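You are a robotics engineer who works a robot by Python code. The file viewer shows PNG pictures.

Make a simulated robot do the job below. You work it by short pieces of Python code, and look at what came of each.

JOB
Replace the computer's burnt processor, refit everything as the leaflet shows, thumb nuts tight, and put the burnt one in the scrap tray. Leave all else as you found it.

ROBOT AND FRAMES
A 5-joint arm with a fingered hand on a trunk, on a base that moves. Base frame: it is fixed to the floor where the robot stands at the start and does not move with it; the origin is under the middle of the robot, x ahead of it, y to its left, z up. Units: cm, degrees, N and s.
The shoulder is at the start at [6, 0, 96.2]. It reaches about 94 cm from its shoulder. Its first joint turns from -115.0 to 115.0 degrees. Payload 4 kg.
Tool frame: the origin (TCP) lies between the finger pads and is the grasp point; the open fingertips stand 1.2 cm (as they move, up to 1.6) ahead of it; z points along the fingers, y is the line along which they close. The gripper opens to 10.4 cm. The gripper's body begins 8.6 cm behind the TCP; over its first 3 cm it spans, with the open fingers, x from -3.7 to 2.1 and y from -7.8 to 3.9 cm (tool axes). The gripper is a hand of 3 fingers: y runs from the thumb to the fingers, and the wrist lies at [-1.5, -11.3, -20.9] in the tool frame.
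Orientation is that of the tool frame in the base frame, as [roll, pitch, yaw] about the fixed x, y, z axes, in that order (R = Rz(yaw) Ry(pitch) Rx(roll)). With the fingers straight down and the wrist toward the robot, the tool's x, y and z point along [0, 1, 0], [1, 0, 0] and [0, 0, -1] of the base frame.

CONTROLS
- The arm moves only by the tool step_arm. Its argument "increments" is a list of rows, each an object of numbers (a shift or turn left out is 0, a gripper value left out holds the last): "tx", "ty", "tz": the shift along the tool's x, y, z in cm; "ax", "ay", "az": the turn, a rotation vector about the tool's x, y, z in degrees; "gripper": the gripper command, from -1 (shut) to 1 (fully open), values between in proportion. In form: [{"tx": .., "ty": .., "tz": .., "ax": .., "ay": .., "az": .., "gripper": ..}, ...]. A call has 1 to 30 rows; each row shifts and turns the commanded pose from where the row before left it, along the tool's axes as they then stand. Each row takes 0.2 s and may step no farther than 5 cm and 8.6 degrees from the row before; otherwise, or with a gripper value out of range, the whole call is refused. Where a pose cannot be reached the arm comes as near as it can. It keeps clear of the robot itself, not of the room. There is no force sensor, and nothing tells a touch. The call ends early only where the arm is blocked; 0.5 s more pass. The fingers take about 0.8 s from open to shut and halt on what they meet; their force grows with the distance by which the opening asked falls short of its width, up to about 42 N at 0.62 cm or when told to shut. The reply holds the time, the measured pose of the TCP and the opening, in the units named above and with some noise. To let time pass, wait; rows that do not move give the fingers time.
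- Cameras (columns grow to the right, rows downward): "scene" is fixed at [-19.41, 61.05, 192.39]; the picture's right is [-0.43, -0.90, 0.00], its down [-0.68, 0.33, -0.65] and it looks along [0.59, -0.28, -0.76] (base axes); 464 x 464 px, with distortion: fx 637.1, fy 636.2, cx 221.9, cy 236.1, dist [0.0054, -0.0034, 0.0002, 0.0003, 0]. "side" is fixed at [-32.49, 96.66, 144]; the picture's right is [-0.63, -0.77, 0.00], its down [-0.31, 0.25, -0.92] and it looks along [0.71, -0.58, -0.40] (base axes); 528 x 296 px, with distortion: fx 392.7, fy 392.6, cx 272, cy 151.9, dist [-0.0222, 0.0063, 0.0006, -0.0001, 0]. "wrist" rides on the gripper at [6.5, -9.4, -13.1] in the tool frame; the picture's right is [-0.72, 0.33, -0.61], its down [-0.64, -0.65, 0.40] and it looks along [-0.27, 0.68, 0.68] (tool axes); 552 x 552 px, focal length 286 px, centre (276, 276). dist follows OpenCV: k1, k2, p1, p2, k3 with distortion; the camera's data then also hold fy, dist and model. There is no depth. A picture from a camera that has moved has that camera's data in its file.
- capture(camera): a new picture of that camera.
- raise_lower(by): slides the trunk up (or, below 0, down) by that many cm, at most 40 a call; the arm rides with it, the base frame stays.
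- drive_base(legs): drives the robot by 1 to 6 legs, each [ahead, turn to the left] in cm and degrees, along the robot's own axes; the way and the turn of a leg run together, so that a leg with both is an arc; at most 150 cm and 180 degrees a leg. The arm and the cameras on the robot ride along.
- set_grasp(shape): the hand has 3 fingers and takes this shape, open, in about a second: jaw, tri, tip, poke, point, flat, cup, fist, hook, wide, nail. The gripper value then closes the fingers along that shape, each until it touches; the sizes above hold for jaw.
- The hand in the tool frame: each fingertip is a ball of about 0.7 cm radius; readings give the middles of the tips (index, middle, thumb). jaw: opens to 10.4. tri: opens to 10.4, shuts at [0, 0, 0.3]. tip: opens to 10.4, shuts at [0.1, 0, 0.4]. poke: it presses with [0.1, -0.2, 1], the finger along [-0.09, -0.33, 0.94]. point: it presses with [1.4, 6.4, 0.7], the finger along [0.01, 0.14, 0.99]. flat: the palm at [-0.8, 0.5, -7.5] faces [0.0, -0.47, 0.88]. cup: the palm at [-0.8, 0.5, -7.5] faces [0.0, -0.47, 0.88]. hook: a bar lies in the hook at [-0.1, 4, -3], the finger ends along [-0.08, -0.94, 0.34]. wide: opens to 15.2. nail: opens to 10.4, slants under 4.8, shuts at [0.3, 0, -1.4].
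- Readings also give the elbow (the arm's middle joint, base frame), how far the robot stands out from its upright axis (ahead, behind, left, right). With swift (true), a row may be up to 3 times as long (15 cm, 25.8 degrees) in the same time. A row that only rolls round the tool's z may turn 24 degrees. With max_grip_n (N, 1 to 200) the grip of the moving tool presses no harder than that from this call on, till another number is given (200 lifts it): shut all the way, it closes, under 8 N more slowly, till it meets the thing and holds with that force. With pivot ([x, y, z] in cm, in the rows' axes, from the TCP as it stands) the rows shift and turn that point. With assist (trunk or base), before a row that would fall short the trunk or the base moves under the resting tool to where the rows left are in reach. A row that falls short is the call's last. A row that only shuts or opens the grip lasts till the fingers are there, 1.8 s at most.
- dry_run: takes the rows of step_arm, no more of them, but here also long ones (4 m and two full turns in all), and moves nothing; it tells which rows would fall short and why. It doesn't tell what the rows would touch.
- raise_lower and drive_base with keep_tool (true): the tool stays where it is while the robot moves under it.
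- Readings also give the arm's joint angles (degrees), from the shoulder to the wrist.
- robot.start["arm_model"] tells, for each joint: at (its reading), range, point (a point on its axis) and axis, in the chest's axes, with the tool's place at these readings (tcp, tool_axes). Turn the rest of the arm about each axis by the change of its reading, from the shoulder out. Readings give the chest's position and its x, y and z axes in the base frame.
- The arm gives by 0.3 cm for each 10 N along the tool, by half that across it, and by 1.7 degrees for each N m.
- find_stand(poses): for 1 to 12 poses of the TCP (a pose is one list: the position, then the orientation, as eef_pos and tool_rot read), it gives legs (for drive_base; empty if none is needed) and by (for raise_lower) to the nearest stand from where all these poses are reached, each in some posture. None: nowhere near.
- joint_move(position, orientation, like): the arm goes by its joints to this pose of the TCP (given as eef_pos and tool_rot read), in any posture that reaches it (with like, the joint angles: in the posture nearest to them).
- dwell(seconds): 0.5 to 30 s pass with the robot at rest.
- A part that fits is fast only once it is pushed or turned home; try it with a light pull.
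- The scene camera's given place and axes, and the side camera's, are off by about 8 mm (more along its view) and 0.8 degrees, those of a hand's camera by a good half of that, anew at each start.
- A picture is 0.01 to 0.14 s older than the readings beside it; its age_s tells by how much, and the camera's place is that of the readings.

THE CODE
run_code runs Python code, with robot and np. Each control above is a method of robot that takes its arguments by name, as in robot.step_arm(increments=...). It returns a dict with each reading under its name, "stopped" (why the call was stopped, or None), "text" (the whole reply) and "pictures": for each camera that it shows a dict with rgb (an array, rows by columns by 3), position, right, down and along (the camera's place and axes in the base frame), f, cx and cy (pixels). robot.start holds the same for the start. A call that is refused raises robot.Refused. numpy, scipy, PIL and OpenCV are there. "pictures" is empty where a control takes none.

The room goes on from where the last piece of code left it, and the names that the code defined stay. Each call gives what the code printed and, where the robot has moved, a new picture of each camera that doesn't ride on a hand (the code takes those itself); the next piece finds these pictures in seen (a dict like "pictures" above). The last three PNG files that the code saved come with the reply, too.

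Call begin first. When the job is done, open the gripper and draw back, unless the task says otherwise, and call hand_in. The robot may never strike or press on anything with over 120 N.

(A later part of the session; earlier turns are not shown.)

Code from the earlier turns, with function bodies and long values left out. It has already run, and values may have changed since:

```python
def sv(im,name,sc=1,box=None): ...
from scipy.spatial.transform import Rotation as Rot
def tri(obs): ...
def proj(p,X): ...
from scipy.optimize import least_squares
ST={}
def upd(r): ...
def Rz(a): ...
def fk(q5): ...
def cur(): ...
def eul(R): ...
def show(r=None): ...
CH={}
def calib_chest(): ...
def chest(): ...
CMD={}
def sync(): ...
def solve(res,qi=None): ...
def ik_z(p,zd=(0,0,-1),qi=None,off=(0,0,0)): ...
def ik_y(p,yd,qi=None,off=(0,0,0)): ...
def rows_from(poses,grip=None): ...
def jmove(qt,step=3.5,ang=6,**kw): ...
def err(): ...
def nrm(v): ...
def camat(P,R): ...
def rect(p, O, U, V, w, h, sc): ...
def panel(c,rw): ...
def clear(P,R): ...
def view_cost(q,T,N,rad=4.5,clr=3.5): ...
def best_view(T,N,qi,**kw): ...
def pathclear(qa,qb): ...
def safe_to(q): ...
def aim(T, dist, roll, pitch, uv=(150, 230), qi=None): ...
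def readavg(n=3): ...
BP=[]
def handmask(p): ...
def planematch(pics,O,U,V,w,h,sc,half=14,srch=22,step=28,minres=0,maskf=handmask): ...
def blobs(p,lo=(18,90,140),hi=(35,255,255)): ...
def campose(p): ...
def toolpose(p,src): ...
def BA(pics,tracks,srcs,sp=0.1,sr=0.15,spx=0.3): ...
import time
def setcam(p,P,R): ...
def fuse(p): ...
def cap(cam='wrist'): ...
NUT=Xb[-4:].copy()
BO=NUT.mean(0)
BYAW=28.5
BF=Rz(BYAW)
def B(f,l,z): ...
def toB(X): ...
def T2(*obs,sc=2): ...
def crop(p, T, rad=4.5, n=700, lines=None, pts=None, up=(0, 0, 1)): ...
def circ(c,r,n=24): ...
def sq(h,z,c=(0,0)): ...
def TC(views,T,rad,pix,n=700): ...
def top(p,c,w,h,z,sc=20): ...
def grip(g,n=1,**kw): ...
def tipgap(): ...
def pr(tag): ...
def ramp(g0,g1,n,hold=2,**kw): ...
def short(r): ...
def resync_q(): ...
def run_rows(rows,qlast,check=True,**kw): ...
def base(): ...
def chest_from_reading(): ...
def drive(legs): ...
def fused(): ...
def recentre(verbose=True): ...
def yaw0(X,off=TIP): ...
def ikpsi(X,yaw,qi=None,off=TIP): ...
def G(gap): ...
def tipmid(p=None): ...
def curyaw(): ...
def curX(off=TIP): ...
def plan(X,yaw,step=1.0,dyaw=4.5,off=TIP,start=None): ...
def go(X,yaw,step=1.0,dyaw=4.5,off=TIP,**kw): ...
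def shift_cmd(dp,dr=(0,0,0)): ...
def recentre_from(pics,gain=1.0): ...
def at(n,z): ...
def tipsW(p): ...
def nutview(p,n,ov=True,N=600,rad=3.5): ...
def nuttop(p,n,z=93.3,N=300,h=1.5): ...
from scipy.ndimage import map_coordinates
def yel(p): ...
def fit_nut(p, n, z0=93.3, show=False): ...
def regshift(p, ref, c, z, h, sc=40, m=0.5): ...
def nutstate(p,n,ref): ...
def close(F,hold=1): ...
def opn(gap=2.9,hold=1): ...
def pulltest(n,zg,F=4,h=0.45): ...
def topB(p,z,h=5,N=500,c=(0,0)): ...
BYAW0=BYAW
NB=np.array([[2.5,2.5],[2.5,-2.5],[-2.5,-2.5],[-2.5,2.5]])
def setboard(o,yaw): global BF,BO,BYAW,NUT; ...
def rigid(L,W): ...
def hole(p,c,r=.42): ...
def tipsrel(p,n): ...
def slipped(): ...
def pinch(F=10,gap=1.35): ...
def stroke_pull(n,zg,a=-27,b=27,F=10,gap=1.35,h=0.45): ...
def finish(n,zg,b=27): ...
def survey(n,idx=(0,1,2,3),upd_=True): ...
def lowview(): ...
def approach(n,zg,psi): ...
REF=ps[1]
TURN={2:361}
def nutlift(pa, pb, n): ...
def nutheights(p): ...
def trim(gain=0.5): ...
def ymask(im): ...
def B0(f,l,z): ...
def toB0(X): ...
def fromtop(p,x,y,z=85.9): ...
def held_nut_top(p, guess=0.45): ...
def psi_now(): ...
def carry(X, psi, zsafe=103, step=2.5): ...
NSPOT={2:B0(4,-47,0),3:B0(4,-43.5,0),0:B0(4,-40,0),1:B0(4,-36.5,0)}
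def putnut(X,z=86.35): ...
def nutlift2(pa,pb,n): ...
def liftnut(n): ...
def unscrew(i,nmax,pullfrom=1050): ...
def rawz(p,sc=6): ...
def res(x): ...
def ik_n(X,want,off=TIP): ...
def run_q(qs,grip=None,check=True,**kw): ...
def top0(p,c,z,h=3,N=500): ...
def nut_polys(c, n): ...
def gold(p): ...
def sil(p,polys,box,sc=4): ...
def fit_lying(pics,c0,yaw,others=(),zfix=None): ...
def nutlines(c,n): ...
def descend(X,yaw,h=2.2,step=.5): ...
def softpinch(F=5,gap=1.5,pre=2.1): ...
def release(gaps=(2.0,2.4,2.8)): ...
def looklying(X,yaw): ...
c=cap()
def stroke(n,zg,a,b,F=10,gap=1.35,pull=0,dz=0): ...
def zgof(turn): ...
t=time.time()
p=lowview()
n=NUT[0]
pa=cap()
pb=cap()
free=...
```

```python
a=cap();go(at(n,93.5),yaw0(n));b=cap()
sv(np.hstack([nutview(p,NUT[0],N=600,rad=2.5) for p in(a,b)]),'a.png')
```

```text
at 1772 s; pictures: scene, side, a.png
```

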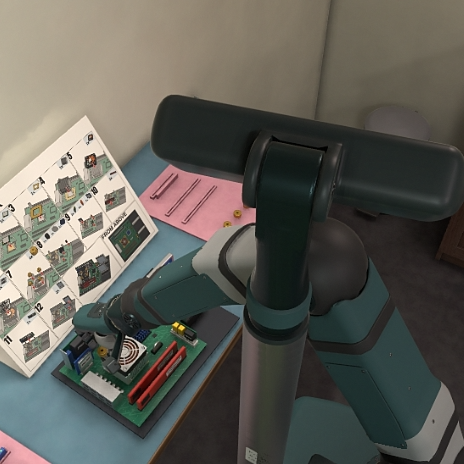

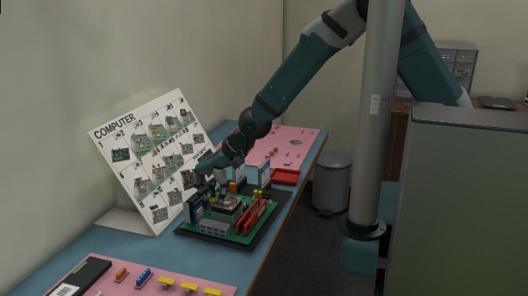

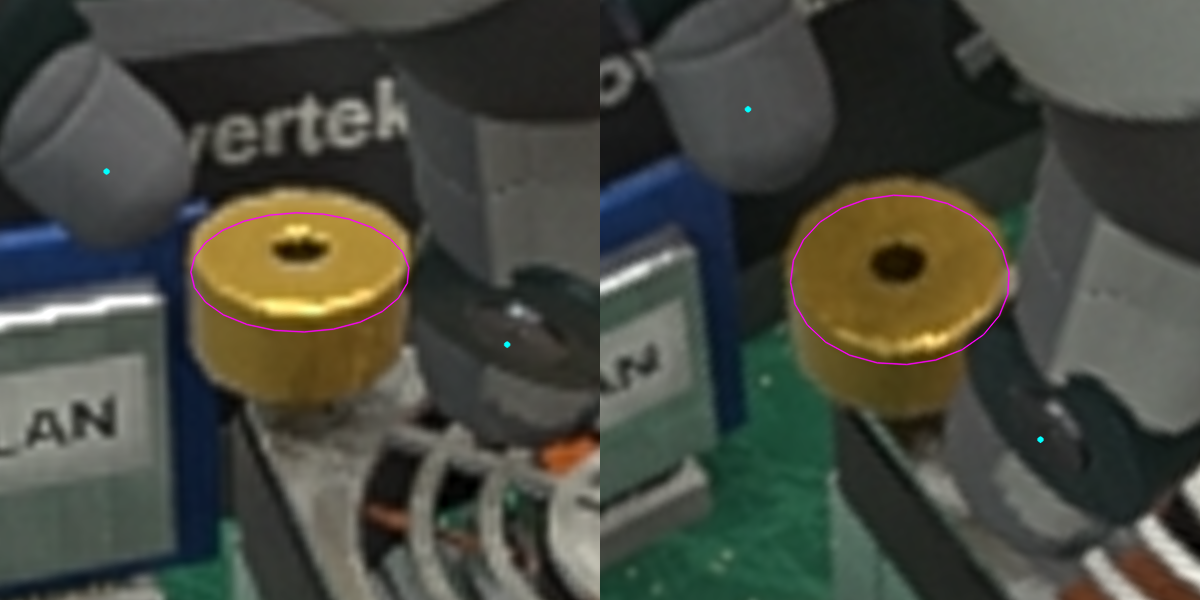

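```python
go(at(n,93.08),yaw0(n)-4,step=.3);trim(.5);go(at(n,93.08),curyaw());softpinch(6,1.45);go(at(n,93.15),yaw0(n)+2);pa=cap();go(at(n,93.6),curyaw(),step=.15);pb=cap();L=nutlift(pa,pb,n);print(tipsrel(pb,n),L)
if L>.15: liftnut(n)
sv(np.hstack([nutview(p,NUT[0],N=500,rad=2.5) for p in(pa,pb)]),'b.png')
```

```text
pinch 1.59 1.35 [-0.03, 1.26, 0.36] [0.03, -1.49, 0.18] 1777.0
[array([1.25, 0.08, 0.33]), array([-1.47,  0.14,  0.48])] 0.46
0.5 1.6 1.51 [0.14, 1.42, 0.44] [0.0, -1.49, 0.33] 1779.9
[-0.12  0.17 -0.02]
0.8 1.36 1.37 [0.01, 1.28, 0.3] [0.0, -1.49, 0.33] 1781.2
[-0.04  0.1   0.06]
at 1781 s; pictures: scene, side, a.png, b.png
```

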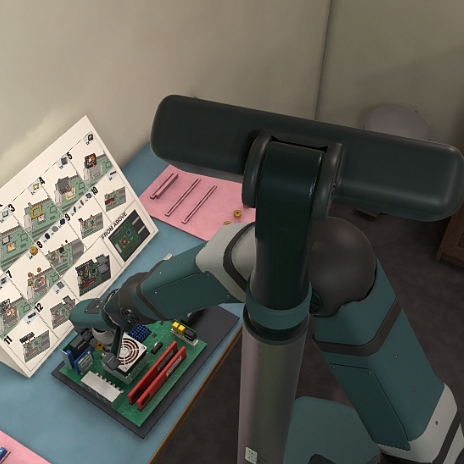

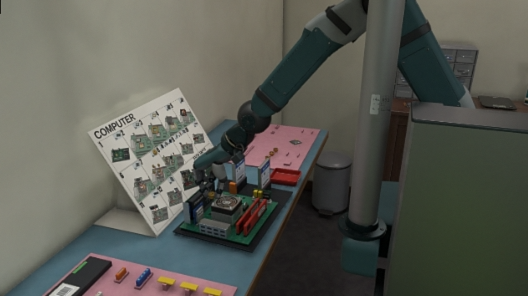

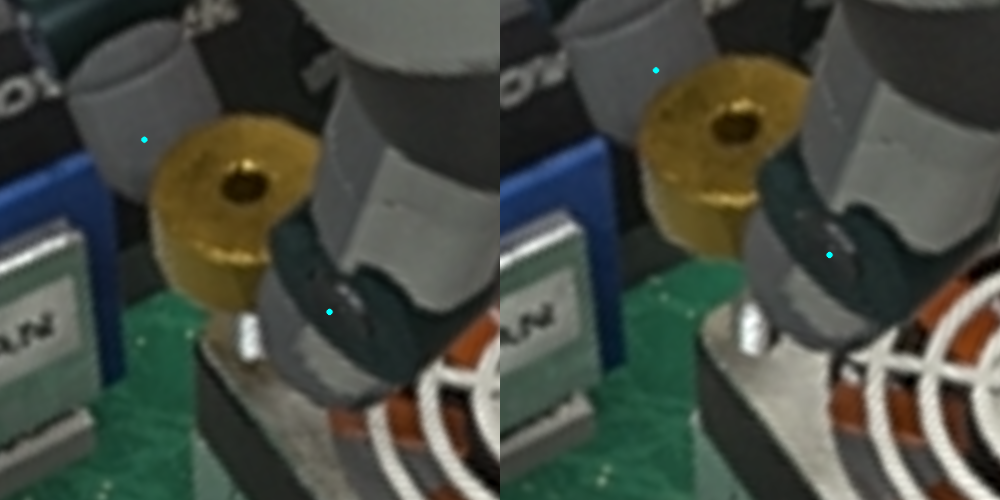

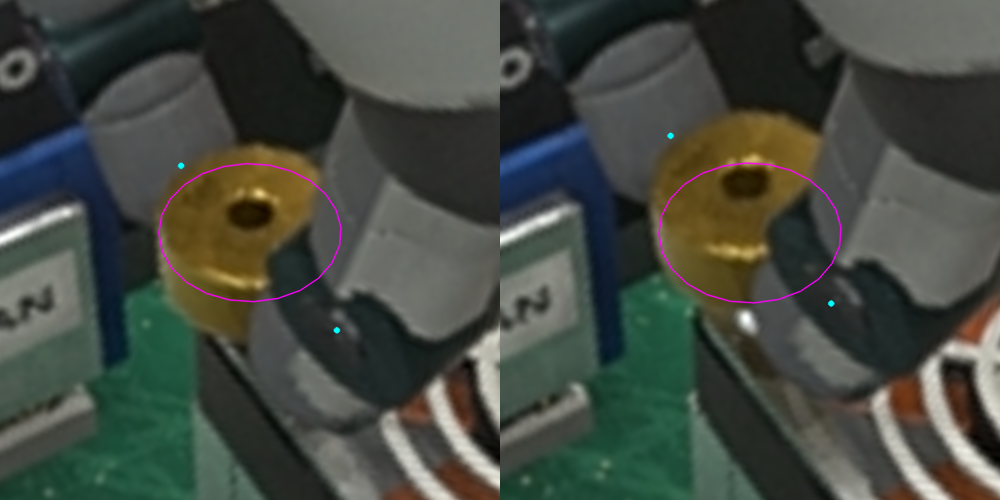

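```python
carry(at(NSPOT[0],89.5),2);pr('');sv(putnut(NSPOT[0],86.33),'a.png')
carry(B(-2.5,-5,100),0);trim(.7);a=cap();go(curX(),curyaw()-30);b=cap();c=lowview();go(B(-2.5,-5,100),yaw0(NUT[2]),step=1.5)
GV=[a,b,c]
def studlines(z0=92,z1=92.65): return [[B(f,l,z0),B(f,l,z1)] for f,l in NB]
sv(np.hstack([topB(p,92.0,4,700) for p in(a,b)]),'b.png');sv(crop(c,B(0,0,91),4.8,1000,lines=studlines()+[sq(3,z) for z in(90.6,87.5)]),'c.png')
```

```text
1.28 1.63 [-0.04, 1.41, 0.34] [0.02, -1.62, 0.39] 1786.9
big offset [-0.35 -0.03  0.52]
Traceback (most recent call last):
  File "code78", line 2, in <module>
    carry(at(NSPOT[0],89.5),2);pr('');sv(putnut(NSPOT[0],86.33),'a.png')
                                         ~~~~~~^^^^^^^^^^^^^^^^
  File "code50", line 3, in putnut
    trim(.7);go(at(X,87.2),curyaw(),step=.8);a=cap();go(at(X,z),curyaw(),step=.25);b=cap();print('z',tipmid(b)[2].round(2),tipmid(b)-curX())
    ~~~~^^^^
  File "code45", line 5, in trim
    if np.linalg.norm(dp)>0.6: print('big offset',dp);raise RuntimeError('offset')
                                                      ^^^^^^^^^^^^^^^^^^^^^^^^^^^^
RuntimeError: offset
at 1787 s; pictures: scene, side
```

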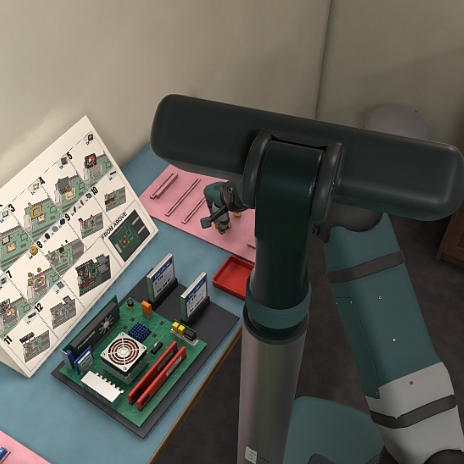

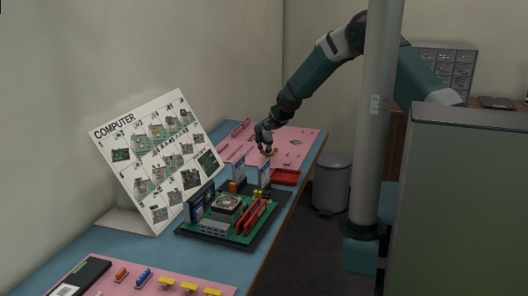

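```python
p=cap();print(p['tool'][0]-CMD['p'],np.degrees(Rot.from_matrix(p['tool'][1]@CMD['R'].T).as_rotvec()),p['q']-CMD['q'])
for s_ in('cam','eef','q'):print(s_,toolpose(dict(p,position=p['raw'][0],right=p['raw'][1][:,0],down=p['raw'][1][:,1],along=p['raw'][1][:,2]),s_)[0])
print(ST['chest position'],ST['chest axes'],CH['c'],CH['yaw']);print(robot.dry_run(increments=[{}])['text']);print(tipsW(p))
sv(crop(p,tipmid(p),4,600),'a.png')
```

```text
[-0.35 -0.03  0.52] [-0.06 -0.3   0.07] [-0.   -1.11  1.27 -0.44 -0.06]
cam [62.46 21.56 90.39]
eef [62.28 21.55 90.37]
q [62.34 21.63 90.35]
[-6.9, 30.09, 112.03] [[0.546, -0.8378, 0.0], [0.8378, 0.546, -0.0002], [0.0001, 0.0001, 1.0]] [ -7.02  30.07 112.12] -56.83753520152261
every row is in reach
fingertips at the last pose, as now bent (base frame): [[63.9, 21.4, 89.8], [62.0, 20.8, 95.1], [60.9, 21.6, 89.9]]
[array([63.77, 21.48, 90.04]), array([61.93, 20.78, 95.31]), array([60.74, 21.65, 89.97])]
at 1787 s; pictures: scene, side, a.png
```

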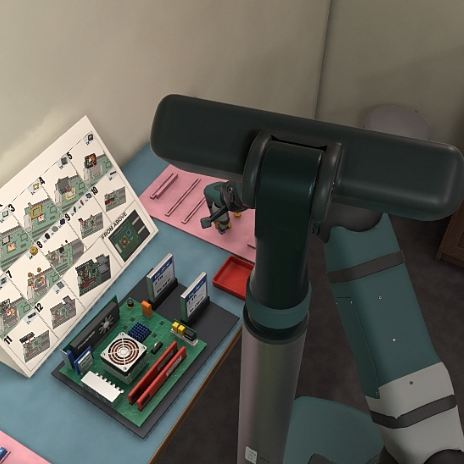

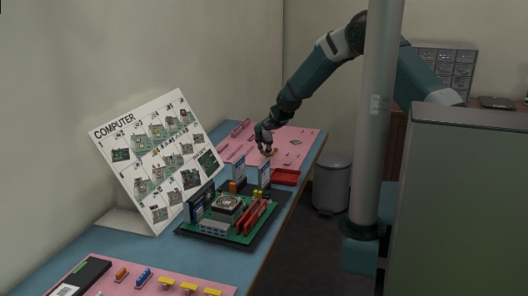

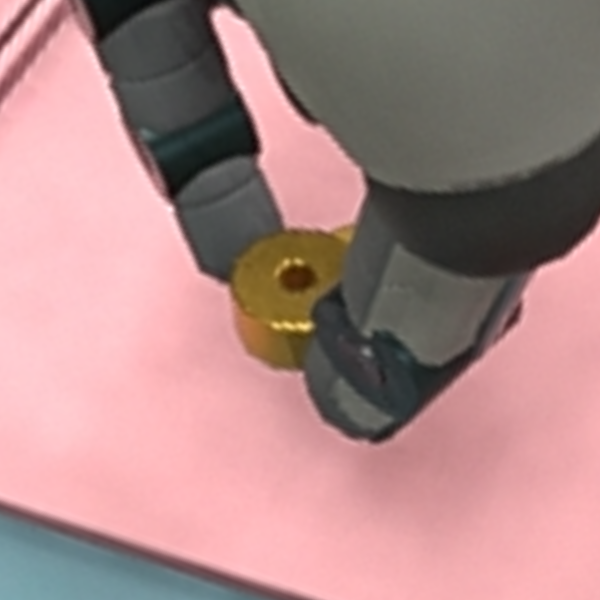

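```python
chest_from_reading();resync_q();recentre()
def trim(gain=0.5,lim=0.6):
    p=cap();dp=p['tool'][0]-CMD['p'];dr=np.degrees(Rot.from_matrix(p['tool'][1]@CMD['R'].T).as_rotvec())
    if np.linalg.norm(dp)>lim: print('big offset',dp);raise RuntimeError('offset')
    shift_cmd(dp*gain,dr*gain);return p,dp
go(at(NSPOT[0],88.7),yaw0(at(NSPOT[0],88))+2);sv(putnut(NSPOT[0],86.33),'a.png')
carry(B(-2.5,-5,100),0);trim(.8,1);a=cap();go(curX(),curyaw()-30);b=cap();c=lowview();go(B(-2.5,-5,100),yaw0(NUT[2]),step=1.5)
GV=[a,b,c]
def studlines(z0=92,z1=92.65): return [[B(f,l,z0),B(f,l,z1)] for f,l in NB]
sv(np.hstack([topB(p,92.0,4,700) for p in(a,b)]),'b.png');sv(crop(c,B(0,0,91),4.8,1000,lines=studlines()+[sq(3,z) for z in(90.6,87.5)]),'c.png')
```

```text
recentre [-0.05 -0.    0.08] [-0.04 -0.02  0.05] 0.015
z 86.42 [-0.01  0.04  0.09]
at 1807 s; pictures: scene, side, a.png, b.png, c.png
```

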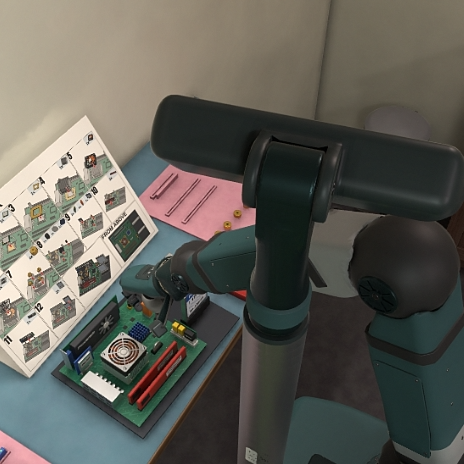

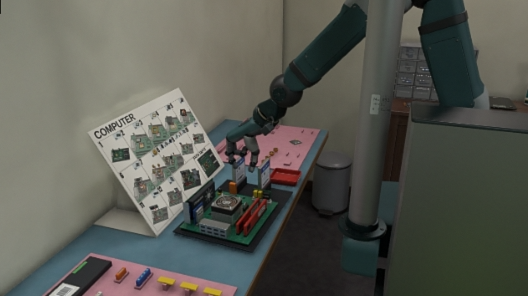

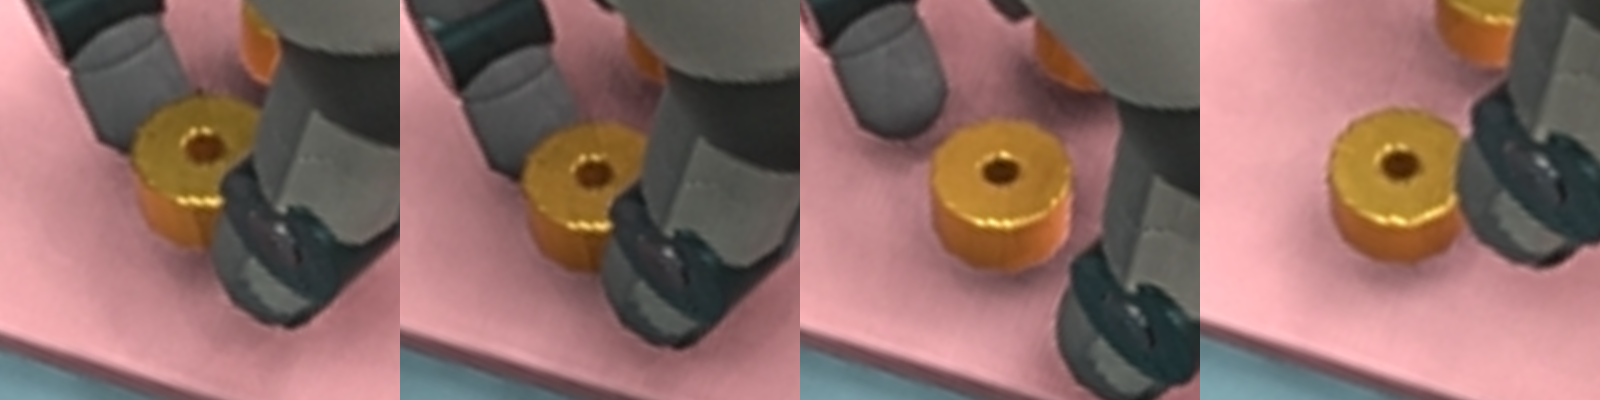

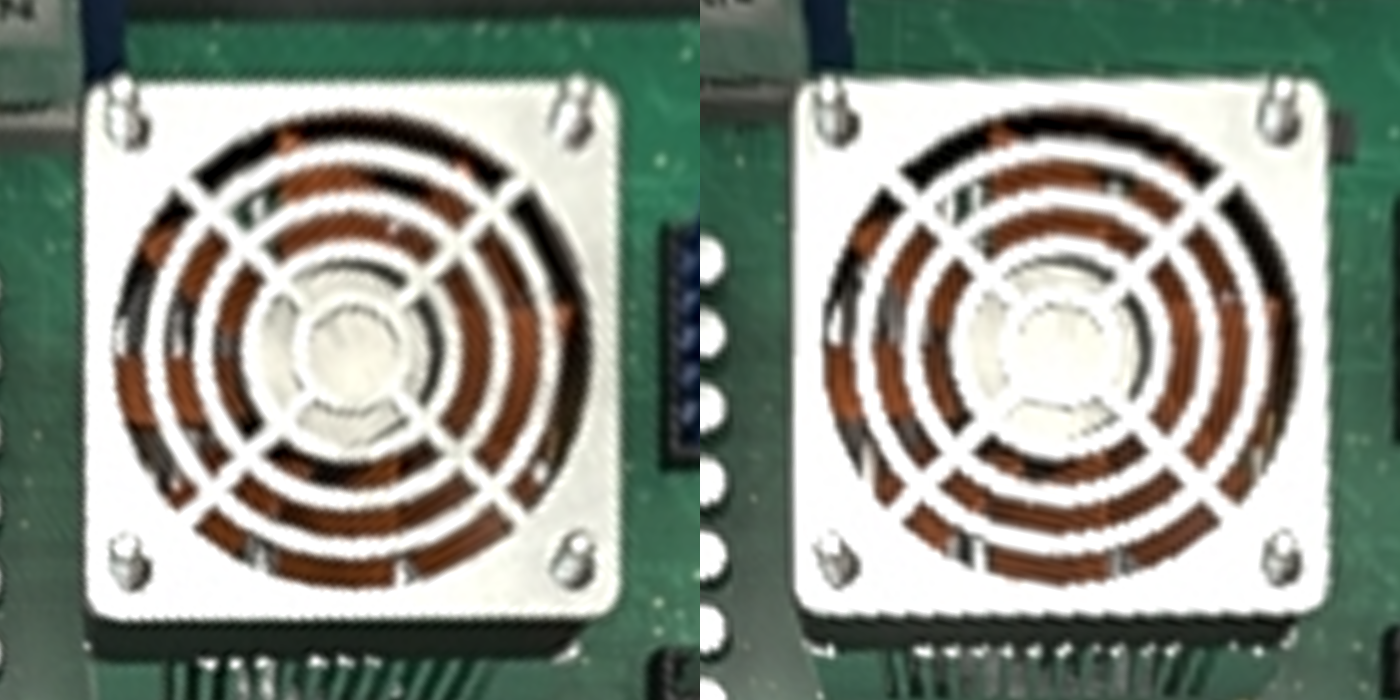

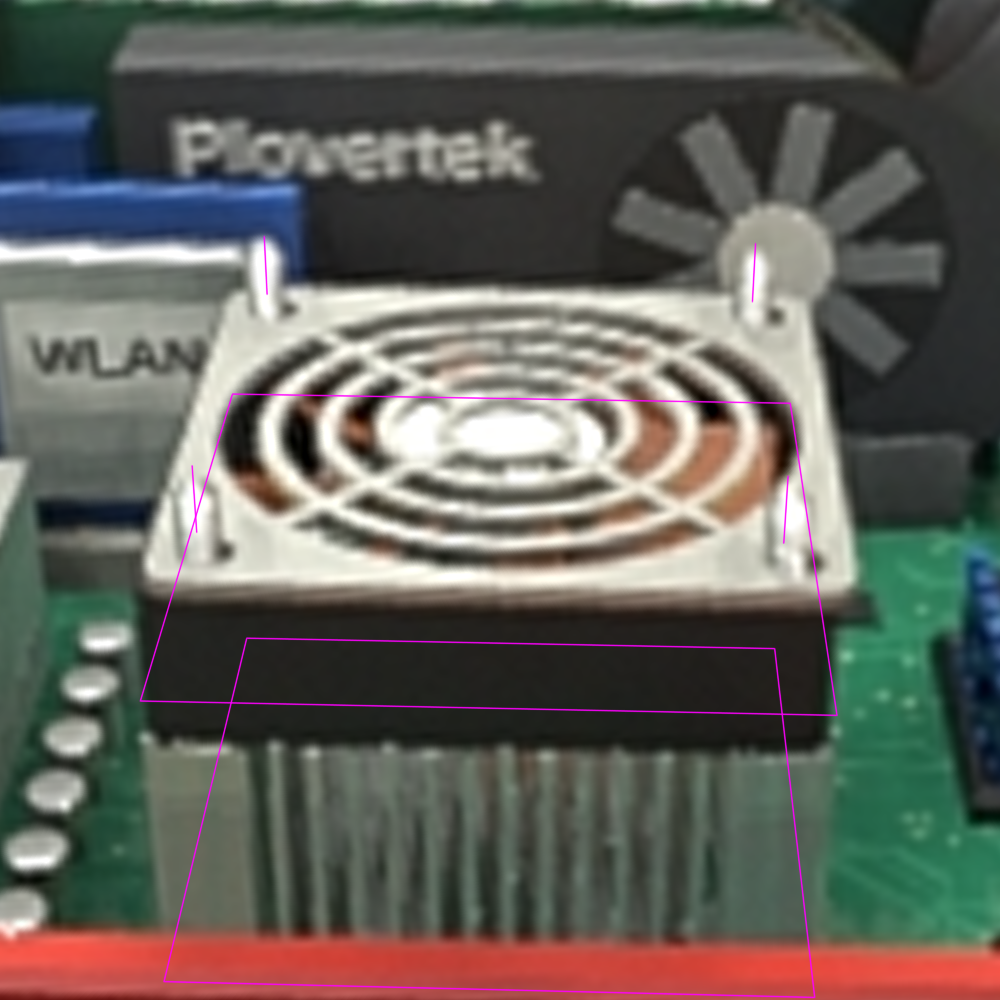

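```python
def centroid(p,c,r,kind,it=4):
    f=p['rgb'].astype(np.float32);c=np.array(c,float)
    g=f.min(2) if kind=='white' else -(f[...,1]-0.5*(f[...,0]+f[...,2]))
    xs=np.linspace(-r,r,41);XX,YY=np.meshgrid(xs,xs);rr=np.hypot(XX,YY).ravel();con=0
    for i in range(it):
        uv=proj(p,c+np.c_[XX.ravel(),YY.ravel(),0*rr])
        if uv.min()<2 or uv.max()>549:return None,0
        v=map_coordinates(g,uv.T[::-1],order=1);hi=np.percentile(v[rr<r],88);lo=np.percentile(v[rr<r],15);con=hi-lo
        w=np.clip((v-lo)/(con+1e-6)-.45,0,.25)*(rr<r)
        if w.sum()==0:return None,0
        c=c+np.array([w@XX.ravel(),w@YY.ravel(),0])/w.sum()
    return c,con
sv(np.hstack([rect(p,B0(8,9,z),-Rz(BYAW0)[:,1],-Rz(BYAW0)[:,0],21,16,36) for p,z in((BP[3],86.7),(BP[1],86.7))]),'a.png')
sv(np.hstack([rect(p,B0(8,9,z),-Rz(BYAW0)[:,1],-Rz(BYAW0)[:,0],21,16,36) for p,z in((BP[3],87.5),(BP[1],87.5))]),'b.png')
def plan_carry(X,psi,zsafe=103,step=2.5):
    X0=curX();p0=psi_now();sh=(CH['c']+CH['C']@[6,0,0]);qs=[];qi=CMD['q']
    def pol(Y): d=Y-sh;return np.array([np.hypot(d[0],d[1]),np.arctan2(d[1],d[0]),Y[2]])
    def car(a): return np.array([sh[0]+a[0]*np.cos(a[1]),sh[1]+a[0]*np.sin(a[1]),a[2]])
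    zs=max(zsafe,X0[2],X[2]);W=[(pol(X0),p0),(pol(at(X0,zs)),p0),(pol(at(X,zs)),psi),(pol(np.array(X,float)),psi)]
    for (a,pa),(b,pb) in zip(W,W[1:]):
        n=int(np.ceil(max(np.linalg.norm(car(a)-car(b))/step,abs(pa-pb)/4)-1e-6))
        for k in range(1,n+1):
            Y=car(a+(b-a)*k/n);qi=ikpsi(Y,yaw0(Y)+pa+(pb-pa)*k/n,qi);qs.append(qi)
    return qs
for X in(B0(-2,15,86.1),B0(5,-28,87.5)):
    qs=plan_carry(X,0,step=3);print(qs[-1],robot.dry_run(increments=rows_from([fk(q) for q in qs]))['text'])
```

```text
[-101.55   35.49  118.18  -10.67   -0.  ] every row is in reach
fingertips at the last pose, as now bent (base frame): [[34.7, 64.8, 85.7], [33.5, 62.5, 90.8], [31.6, 61.7, 85.8]]
[-59.12  44.71  95.27   3.02   0.01] every row is in reach
fingertips at the last pose, as now bent (base frame): [[61.9, 28.9, 87.6], [59.4, 27.9, 92.7], [57.5, 28.7, 87.6]]
at 1807 s; pictures: scene, side, a.png, b.png
```

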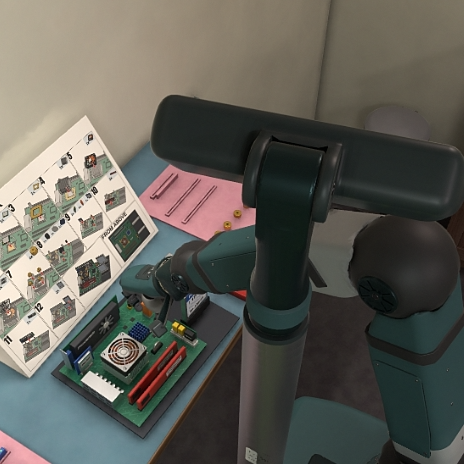

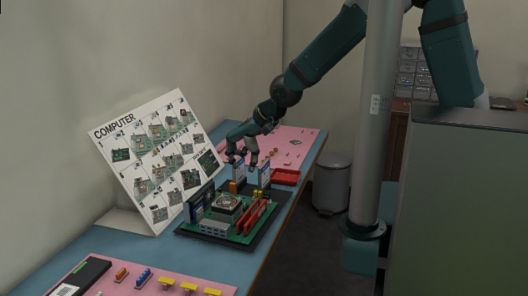

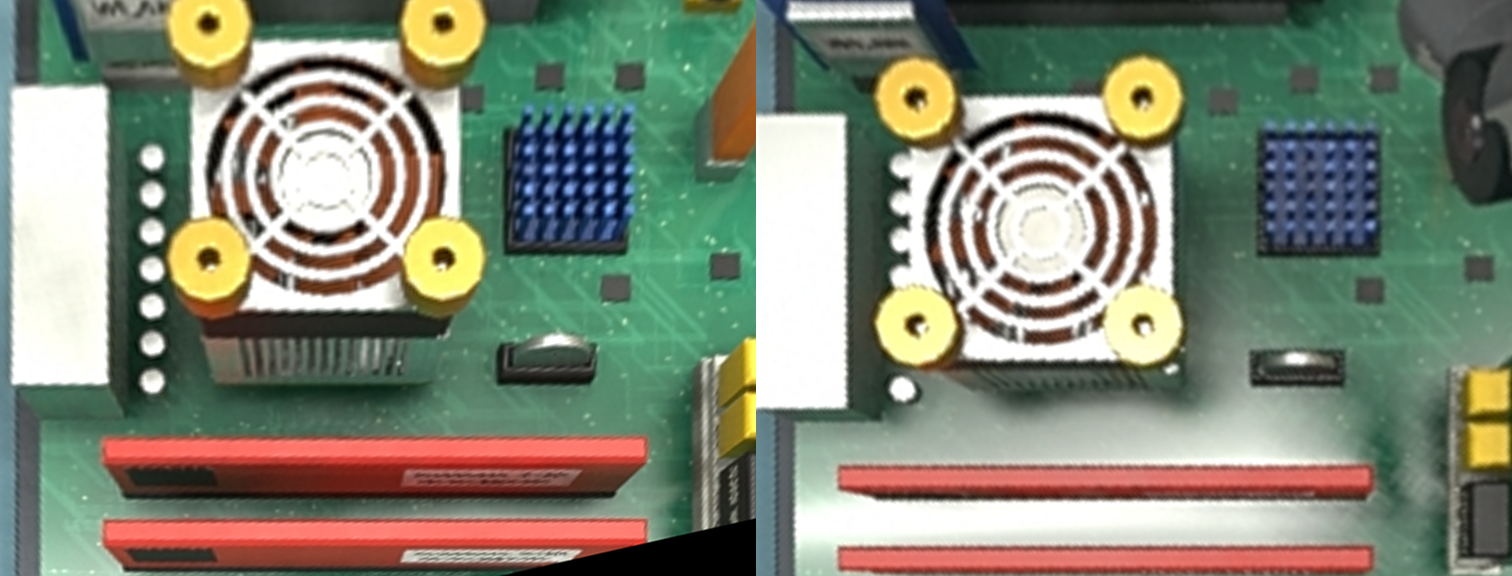

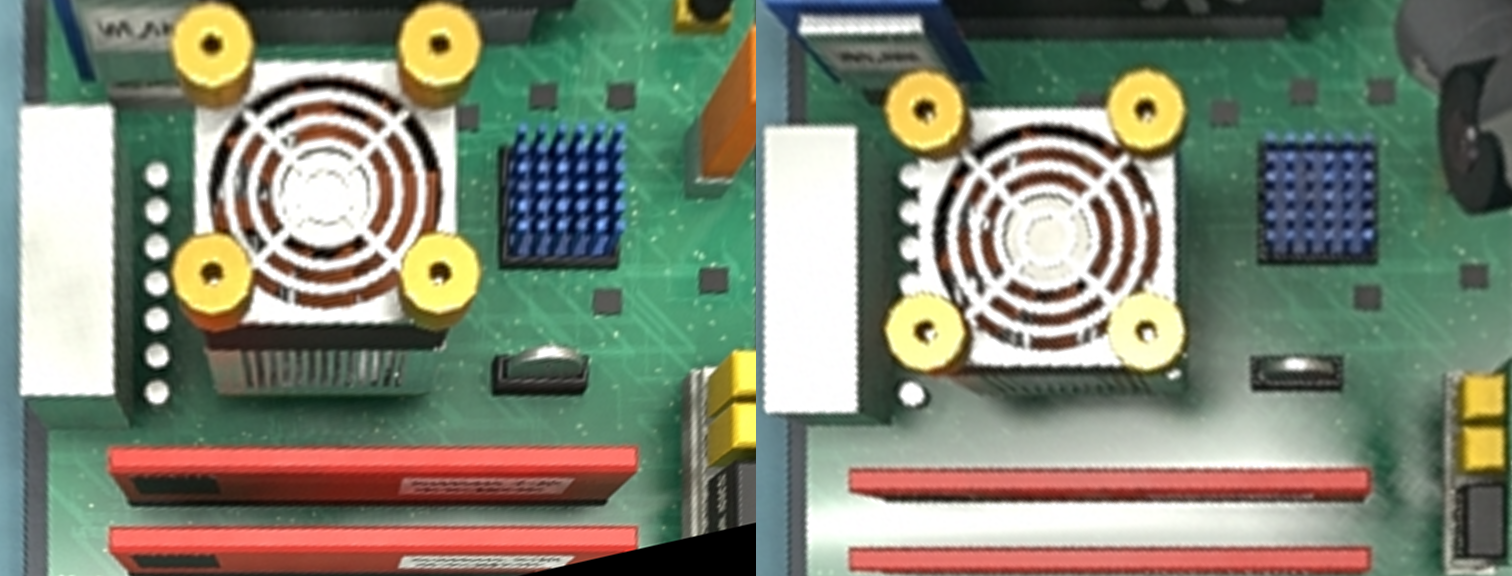

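```python
LM0=[((3.14-i*1.005,4.67,87.5),'white') for i in range(7)]+[((f,l,86.85),'chip') for f,l in[(5.72,-6.22),(5.72,-8.4),(5.07,-4.05),(-.07,-8.08),(.53,-11.1)]]
vis={0:[3,1],1:[3],2:[3],3:[3],4:[3,4],5:[3,4,0],6:[3,4,0,1],7:[3,1,4,0],8:[3,1,4,0],9:[1,4,0],10:[3,1,4,0],11:[3,1,4,0]}
LM=[]
for k,(x,kind) in enumerate(LM0):
    obs=[]
    for i in vis[k] if k else [3]:
        c,con=centroid(BP[i],B0(*x),.5 if kind=='white' else .62,kind);obs.append((BP[i],*proj(BP[i],c)))
    if len(obs)>1: X,e=tri(obs)
    else: X,e=c,[0]
    print(k,toB0(X),np.round(e,2));LM.append([toB0(X),kind])
```

```text
0 [ 3.14  4.63 87.5 ] [0]
1 [ 2.13  4.64 87.5 ] [0]
2 [ 1.13  4.64 87.5 ] [0]
3 [ 0.12  4.64 87.5 ] [0]
4 [-0.96  4.61 87.67] [0. 0.]
5 [-1.98  4.59 87.69] [0. 0. 0.]
6 [-2.97  4.6  87.67] [0.01 0.01 0.   0.01]
7 [ 5.78 -6.23 86.79] [0.03 0.02 0.03 0.03]
8 [ 5.73 -8.43 86.88] [0.02 0.01 0.04 0.02]
9 [ 5.07 -4.   87.  ] [0.01 0.01 0.  ]
10 [-0.13 -8.03 86.97] [0.01 0.01 0.01 0.01]
11 [  0.45 -11.04  87.  ] [0.01 0.01 0.01 0.  ]
at 1807 s; pictures: none, as the robot has not moved
```

```python
for i in range(7):
    c,_=centroid(BP[3],B0(3.03-i,4.6,87.68),.5,'white');LM[i][0]=toB0(c)
for i in range(7,12):
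    cs=[toB0(centroid(BP[j],B0(*LM[i][0][:2],86.95),.62,'chip')[0]) for j in vis[i]];LM[i][0]=np.mean(cs,0)
print(np.array([l[0] for l in LM]))
def locboard(p,verbose=True,use=None,syaw=.12):
    obs=[]
    for k,(x,kind) in enumerate(LM):
        if use is not None and k not in use: continue
        X=B(*x);c,con=centroid(p,X,.5 if kind=='white' else .62,kind)
        if c is None or con<(50 if kind=='white' else 14):continue
        # shape check
        r=.17;ring=np.array([[np.cos(t),np.sin(t),0] for t in np.linspace(0,2*np.pi,12,endpoint=False)]);f=p['rgb'].astype(np.float32)
        g=f.min(2) if kind=='white' else -(f[...,1]-0.5*(f[...,0]+f[...,2]))
        vi=map_coordinates(g,proj(p,c+ring*r).T[::-1],order=1);vo=map_coordinates(g,proj(p,c+ring*(.48 if kind=='white' else .6)).T[::-1],order=1)
        if vi.min()-np.percentile(vo,85)<.25*con or np.linalg.norm(c-X)>.45:continue
        obs.append((k,proj(p,c)))
    def res(x):
        o=[(proj(p,BO+x[:3]+Rz(BYAW+x[3])@LM[k][0])-uv)/.2 for k,uv in obs]
        return np.r_[np.ravel(o),x[:2]/.5,x[2]/.08,x[3]/syaw]
    o=least_squares(res,np.zeros(4),loss='soft_l1')
    if verbose:print('loc',[k for k,_ in obs],'shift(B)',o.x[:3]@BF,'yaw',o.x[3].round(2),'rms px',(np.sqrt(np.mean(o.fun[:-4]**2))*.2).round(2) if obs else None)
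    return o.x,len(obs)
for p in GV+[REF]: locboard(p,syaw=1)
print(BO,BYAW,yaw0(BO+[0,0,91]))
go(B(-2.5,-5,104),curyaw(),step=2);upd(robot.set_grasp(shape='jaw'));upd(robot.step_arm(increments=[{'gripper':G(7.3)},{},{},{}],max_grip_n=8));upd(robot.dwell(seconds=1));pr('');print(ST['fingertips'])
go(B(0,0,96),yaw0(B(0,0,96)),step=2);p,dp=trim(.6);locboard(p);sv(crop(p,B(0,0,92),7,900,pts=tipsW(p)),'a.png')
```

```text
[[  3.03   4.61  87.68]
 [  2.03   4.61  87.68]
 [  1.03   4.61  87.68]
 [  0.03   4.61  87.68]
 [ -0.96   4.61  87.68]
 [ -1.97   4.6   87.68]
 [ -2.98   4.6   87.68]
 [  5.67  -6.22  86.95]
 [  5.68  -8.42  86.95]
 [  5.11  -4.    86.95]
 [ -0.12  -8.03  86.95]
 [  0.47 -11.05  86.95]]
loc [0, 1, 2, 3, 4, 5, 6, 7, 8, 10] shift(B) [-0.07  0.07  0.08] yaw 0.2 rms px 0.08
loc [0, 1, 2, 3, 4, 5, 6, 7, 8] shift(B) [-0.02 -0.04  0.06] yaw 0.09 rms px 0.08
loc [0, 1, 2, 3, 4, 5, 11] shift(B) [-0.05 -0.02 -0.18] yaw 0.37 rms px 0.11
loc [0, 1, 2, 3, 4, 5, 6, 7, 8] shift(B) [-0.15 -0.06  0.05] yaw 0.23 rms px 0.08
[41.15 50.92  0.  ] 28.866520491296264 28.319699817898076
 7.39 7.31 [0.6, 4.41, 0.42] [-0.01, -4.3, 0.28] 1811.3
[[0.6, 4.41, 0.42], [-1.14, 4.43, 0.36], [-0.01, -4.3, 0.28]]
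loc [0, 1, 2, 3, 4, 5, 6, 11] shift(B) [-0.05  0.08  0.04] yaw 0.14 rms px 0.09
at 1813 s; pictures: scene, side, a.png
```

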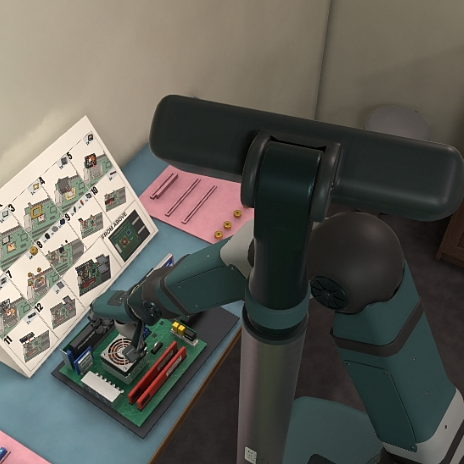

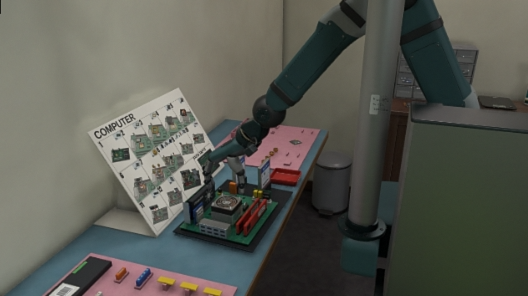

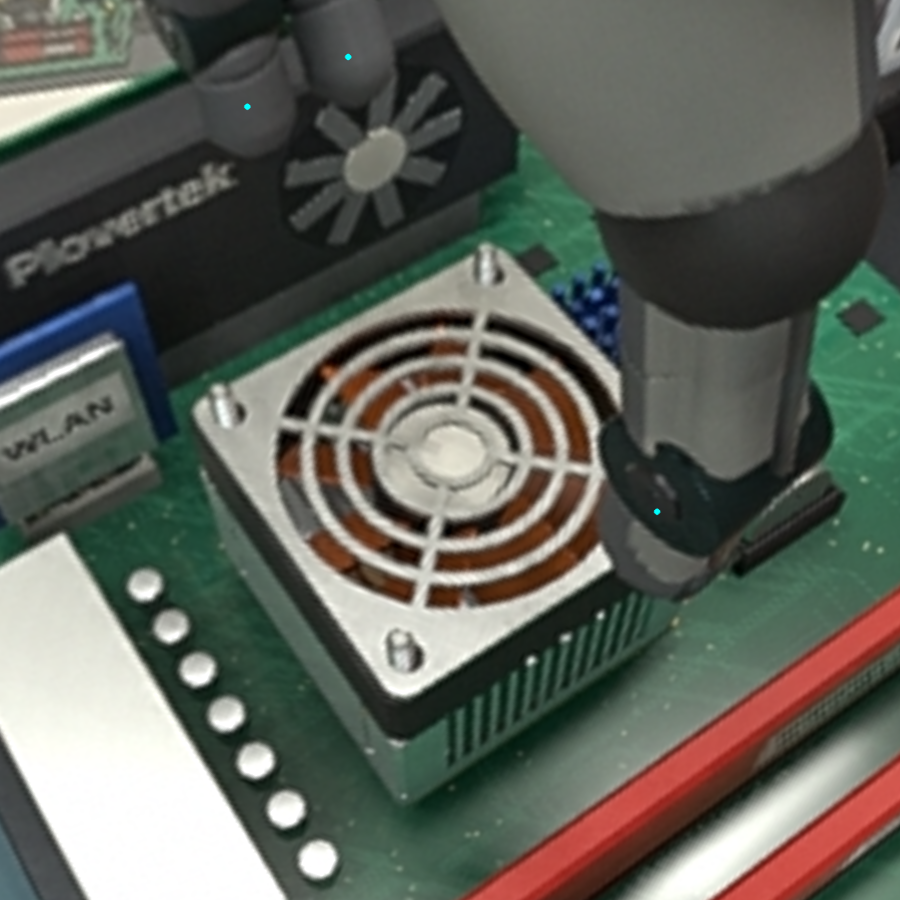

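```python
setboard(BO+BF@[-.05,.02,0],29.07)
go(B(0,0,93.5),BYAW);trim(.5);go(B(0,0,90.95),BYAW,step=.5);a=cap();print(toB(tipmid(a)),locboard(a))
def pr3(t=''): print(t,ST['finger_gap'],tipgap(),ST['fingertips'],ST['time'])
def grasp(pre,gap,F):
    upd(robot.step_arm(increments=[{'gripper':G(pre)},{}],max_grip_n=F));pr3('pre');upd(robot.step_arm(increments=[{'gripper':G(gap)},{},{}]));pr3('shut');upd(robot.dwell(seconds=1));pr3('wait')
grasp(6.45,5.6,8);b=cap();go(curX()+[0,0,.8],BYAW,step=.2);c=cap();print(toB(tipmid(b)),toB(tipmid(c)));pr3()
sv(np.hstack([crop(p,B(0,0,91.5),5.5,600,pts=tipsW(p)) for p in(a,b,c)]),'a.png')
```

```text
loc [0, 1, 2, 3, 4, 5, 6, 11] shift(B) [0.01 0.02 0.15] yaw -0.0 rms px 0.07
[ 0.15  0.44 90.95] (array([ 0.  ,  0.02,  0.15, -0.  ]), 8)
pre 6.55 6.45 [[0.63, 3.91, 0.46], [-1.04, 3.97, 0.37], [0.02, -3.94, 0.32]] 1816.8
shut 5.72 5.72 [[0.61, 3.53, 0.4], [-1.06, 3.58, 0.43], [-0.01, -3.59, 0.34]] 1818.5
wait 5.65 5.72 [[0.61, 3.53, 0.4], [-1.06, 3.58, 0.43], [-0.01, -3.59, 0.34]] 1819.5
[ 0.06  0.42 90.92] [ 0.02  0.37 91.7 ]
 5.67 5.88 [[0.61, 3.53, 0.4], [-1.06, 3.54, 0.39], [0.02, -3.75, 0.27]] 1820.8
at 1821 s; pictures: scene, side, a.png
```

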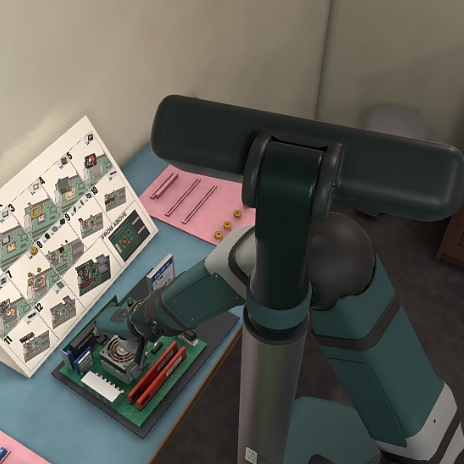

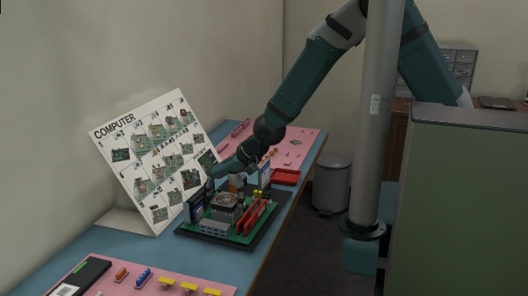

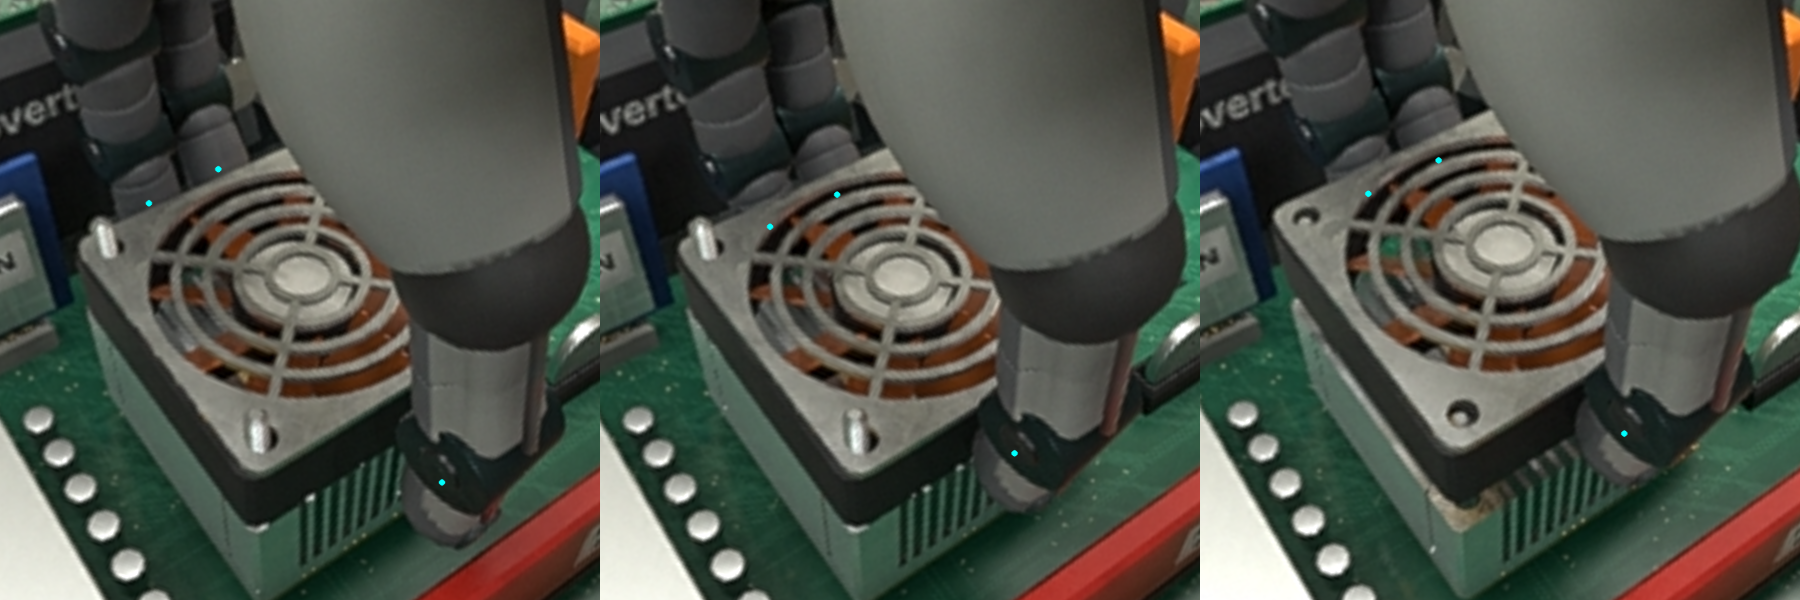

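```python
upd(robot.step_arm(increments=[{'gripper':G(5.15)},{},{}]));upd(robot.dwell(seconds=1));pr3('firm')
FR=[]
for z in(92.5,93.2,93.8,95):
    go(B(0,0,z),BYAW,step=.25);p=cap();FR.append(p);print(z,p['tool'][0]-CMD['p']);locboard(p)
pr3();sv(np.hstack([crop(p,B(0,0,92.5),5.5,600) for p in FR[1:]]),'a.png')
```

```text
firm 5.49 5.63 [[0.58, 3.37, 0.38], [-1.06, 3.54, 0.39], [0.02, -3.66, 0.37]] 1822.6
92.5 [-0.06  0.11 -0.07]
loc [0, 1, 2, 3, 4, 5, 6, 11] shift(B) [-0.02 -0.04  0.17] yaw 0.01 rms px 0.1
93.2 [-0.07  0.09 -0.08]
loc [0, 1, 2, 3, 4, 5, 6, 11] shift(B) [-0.02 -0.02  0.12] yaw 0.0 rms px 0.08
93.8 [-0.06  0.14 -0.16]
loc [0, 1, 2, 3, 4, 5, 6] shift(B) [0.07 0.05 0.06] yaw 0.02 rms px 0.08
95 [-0.17  0.16 -0.04]
loc [0, 1, 2, 3, 4, 5, 6, 11] shift(B) [-0.06  0.03  0.09] yaw 0.04 rms px 0.1
 5.49 5.63 [[0.58, 3.37, 0.38], [-1.06, 3.54, 0.39], [0.02, -3.66, 0.37]] 1827.0
at 1827 s; pictures: scene, side, a.png
```

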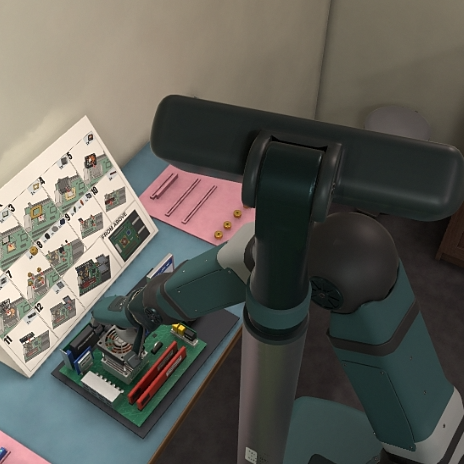

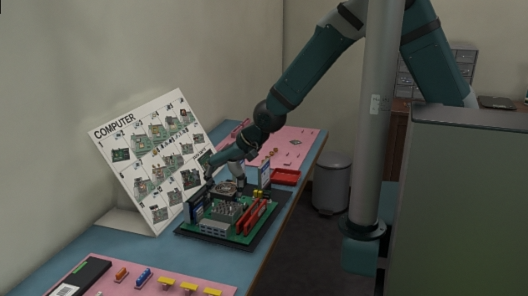

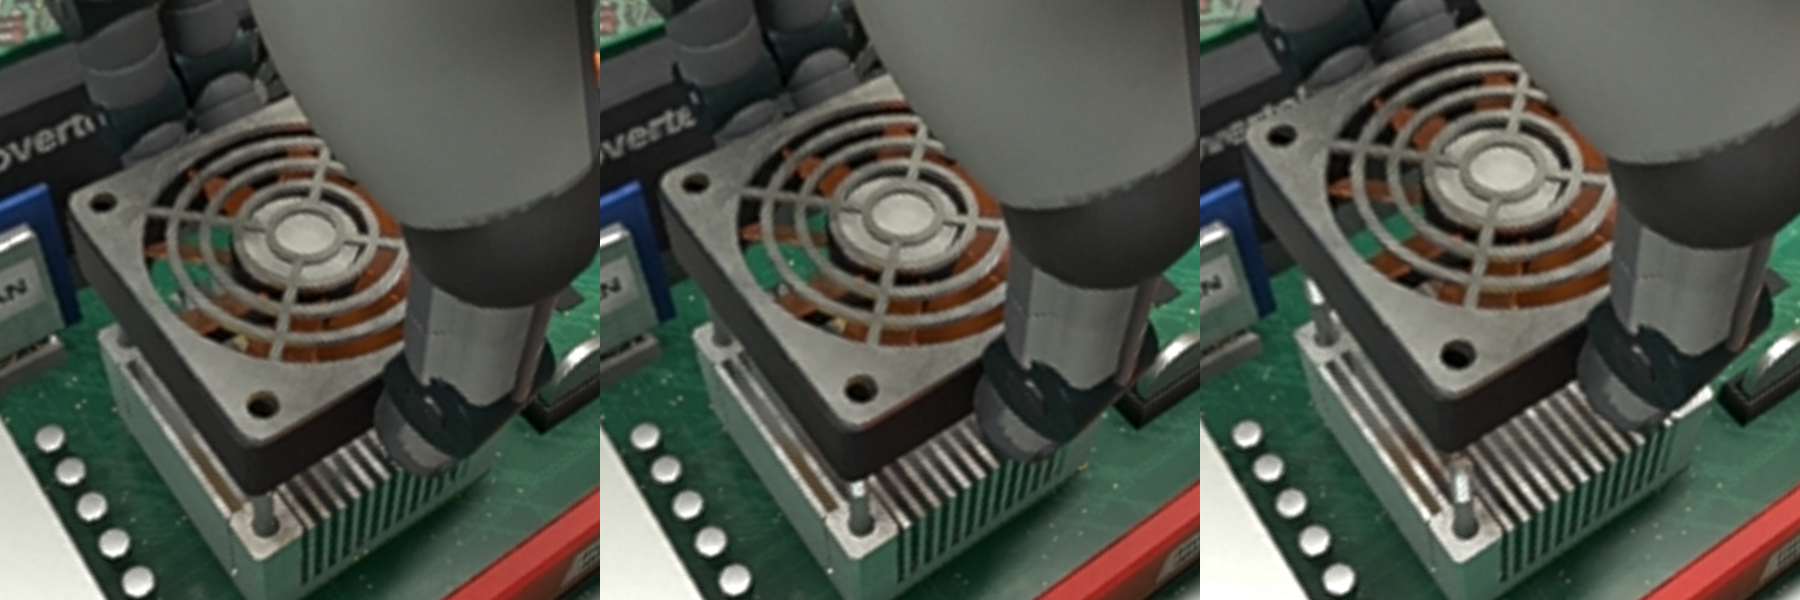

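```python
FSPOT=B0(-2,15,0)
carry(at(FSPOT,89),0.75,zsafe=97,step=1.3);p,dp=trim(.7,.9);print(dp);pr3()
sv(crop(p,at(FSPOT,86),9,900,lines=[[at(FSPOT,85.3)+Rz(curyaw())@[a*3,b*3,0] for a,b in[(1,1),(1,-1),(-1,-1),(-1,1),(1,1)]]]),'a.png')
```

```text
[-0.13  0.11 -0.03]
 5.49 5.76 [[0.57, 3.5, 0.33], [-1.0, 3.5, 0.43], [0.02, -3.66, 0.37]] 1831.6
at 1832 s; pictures: scene, side, a.png
```

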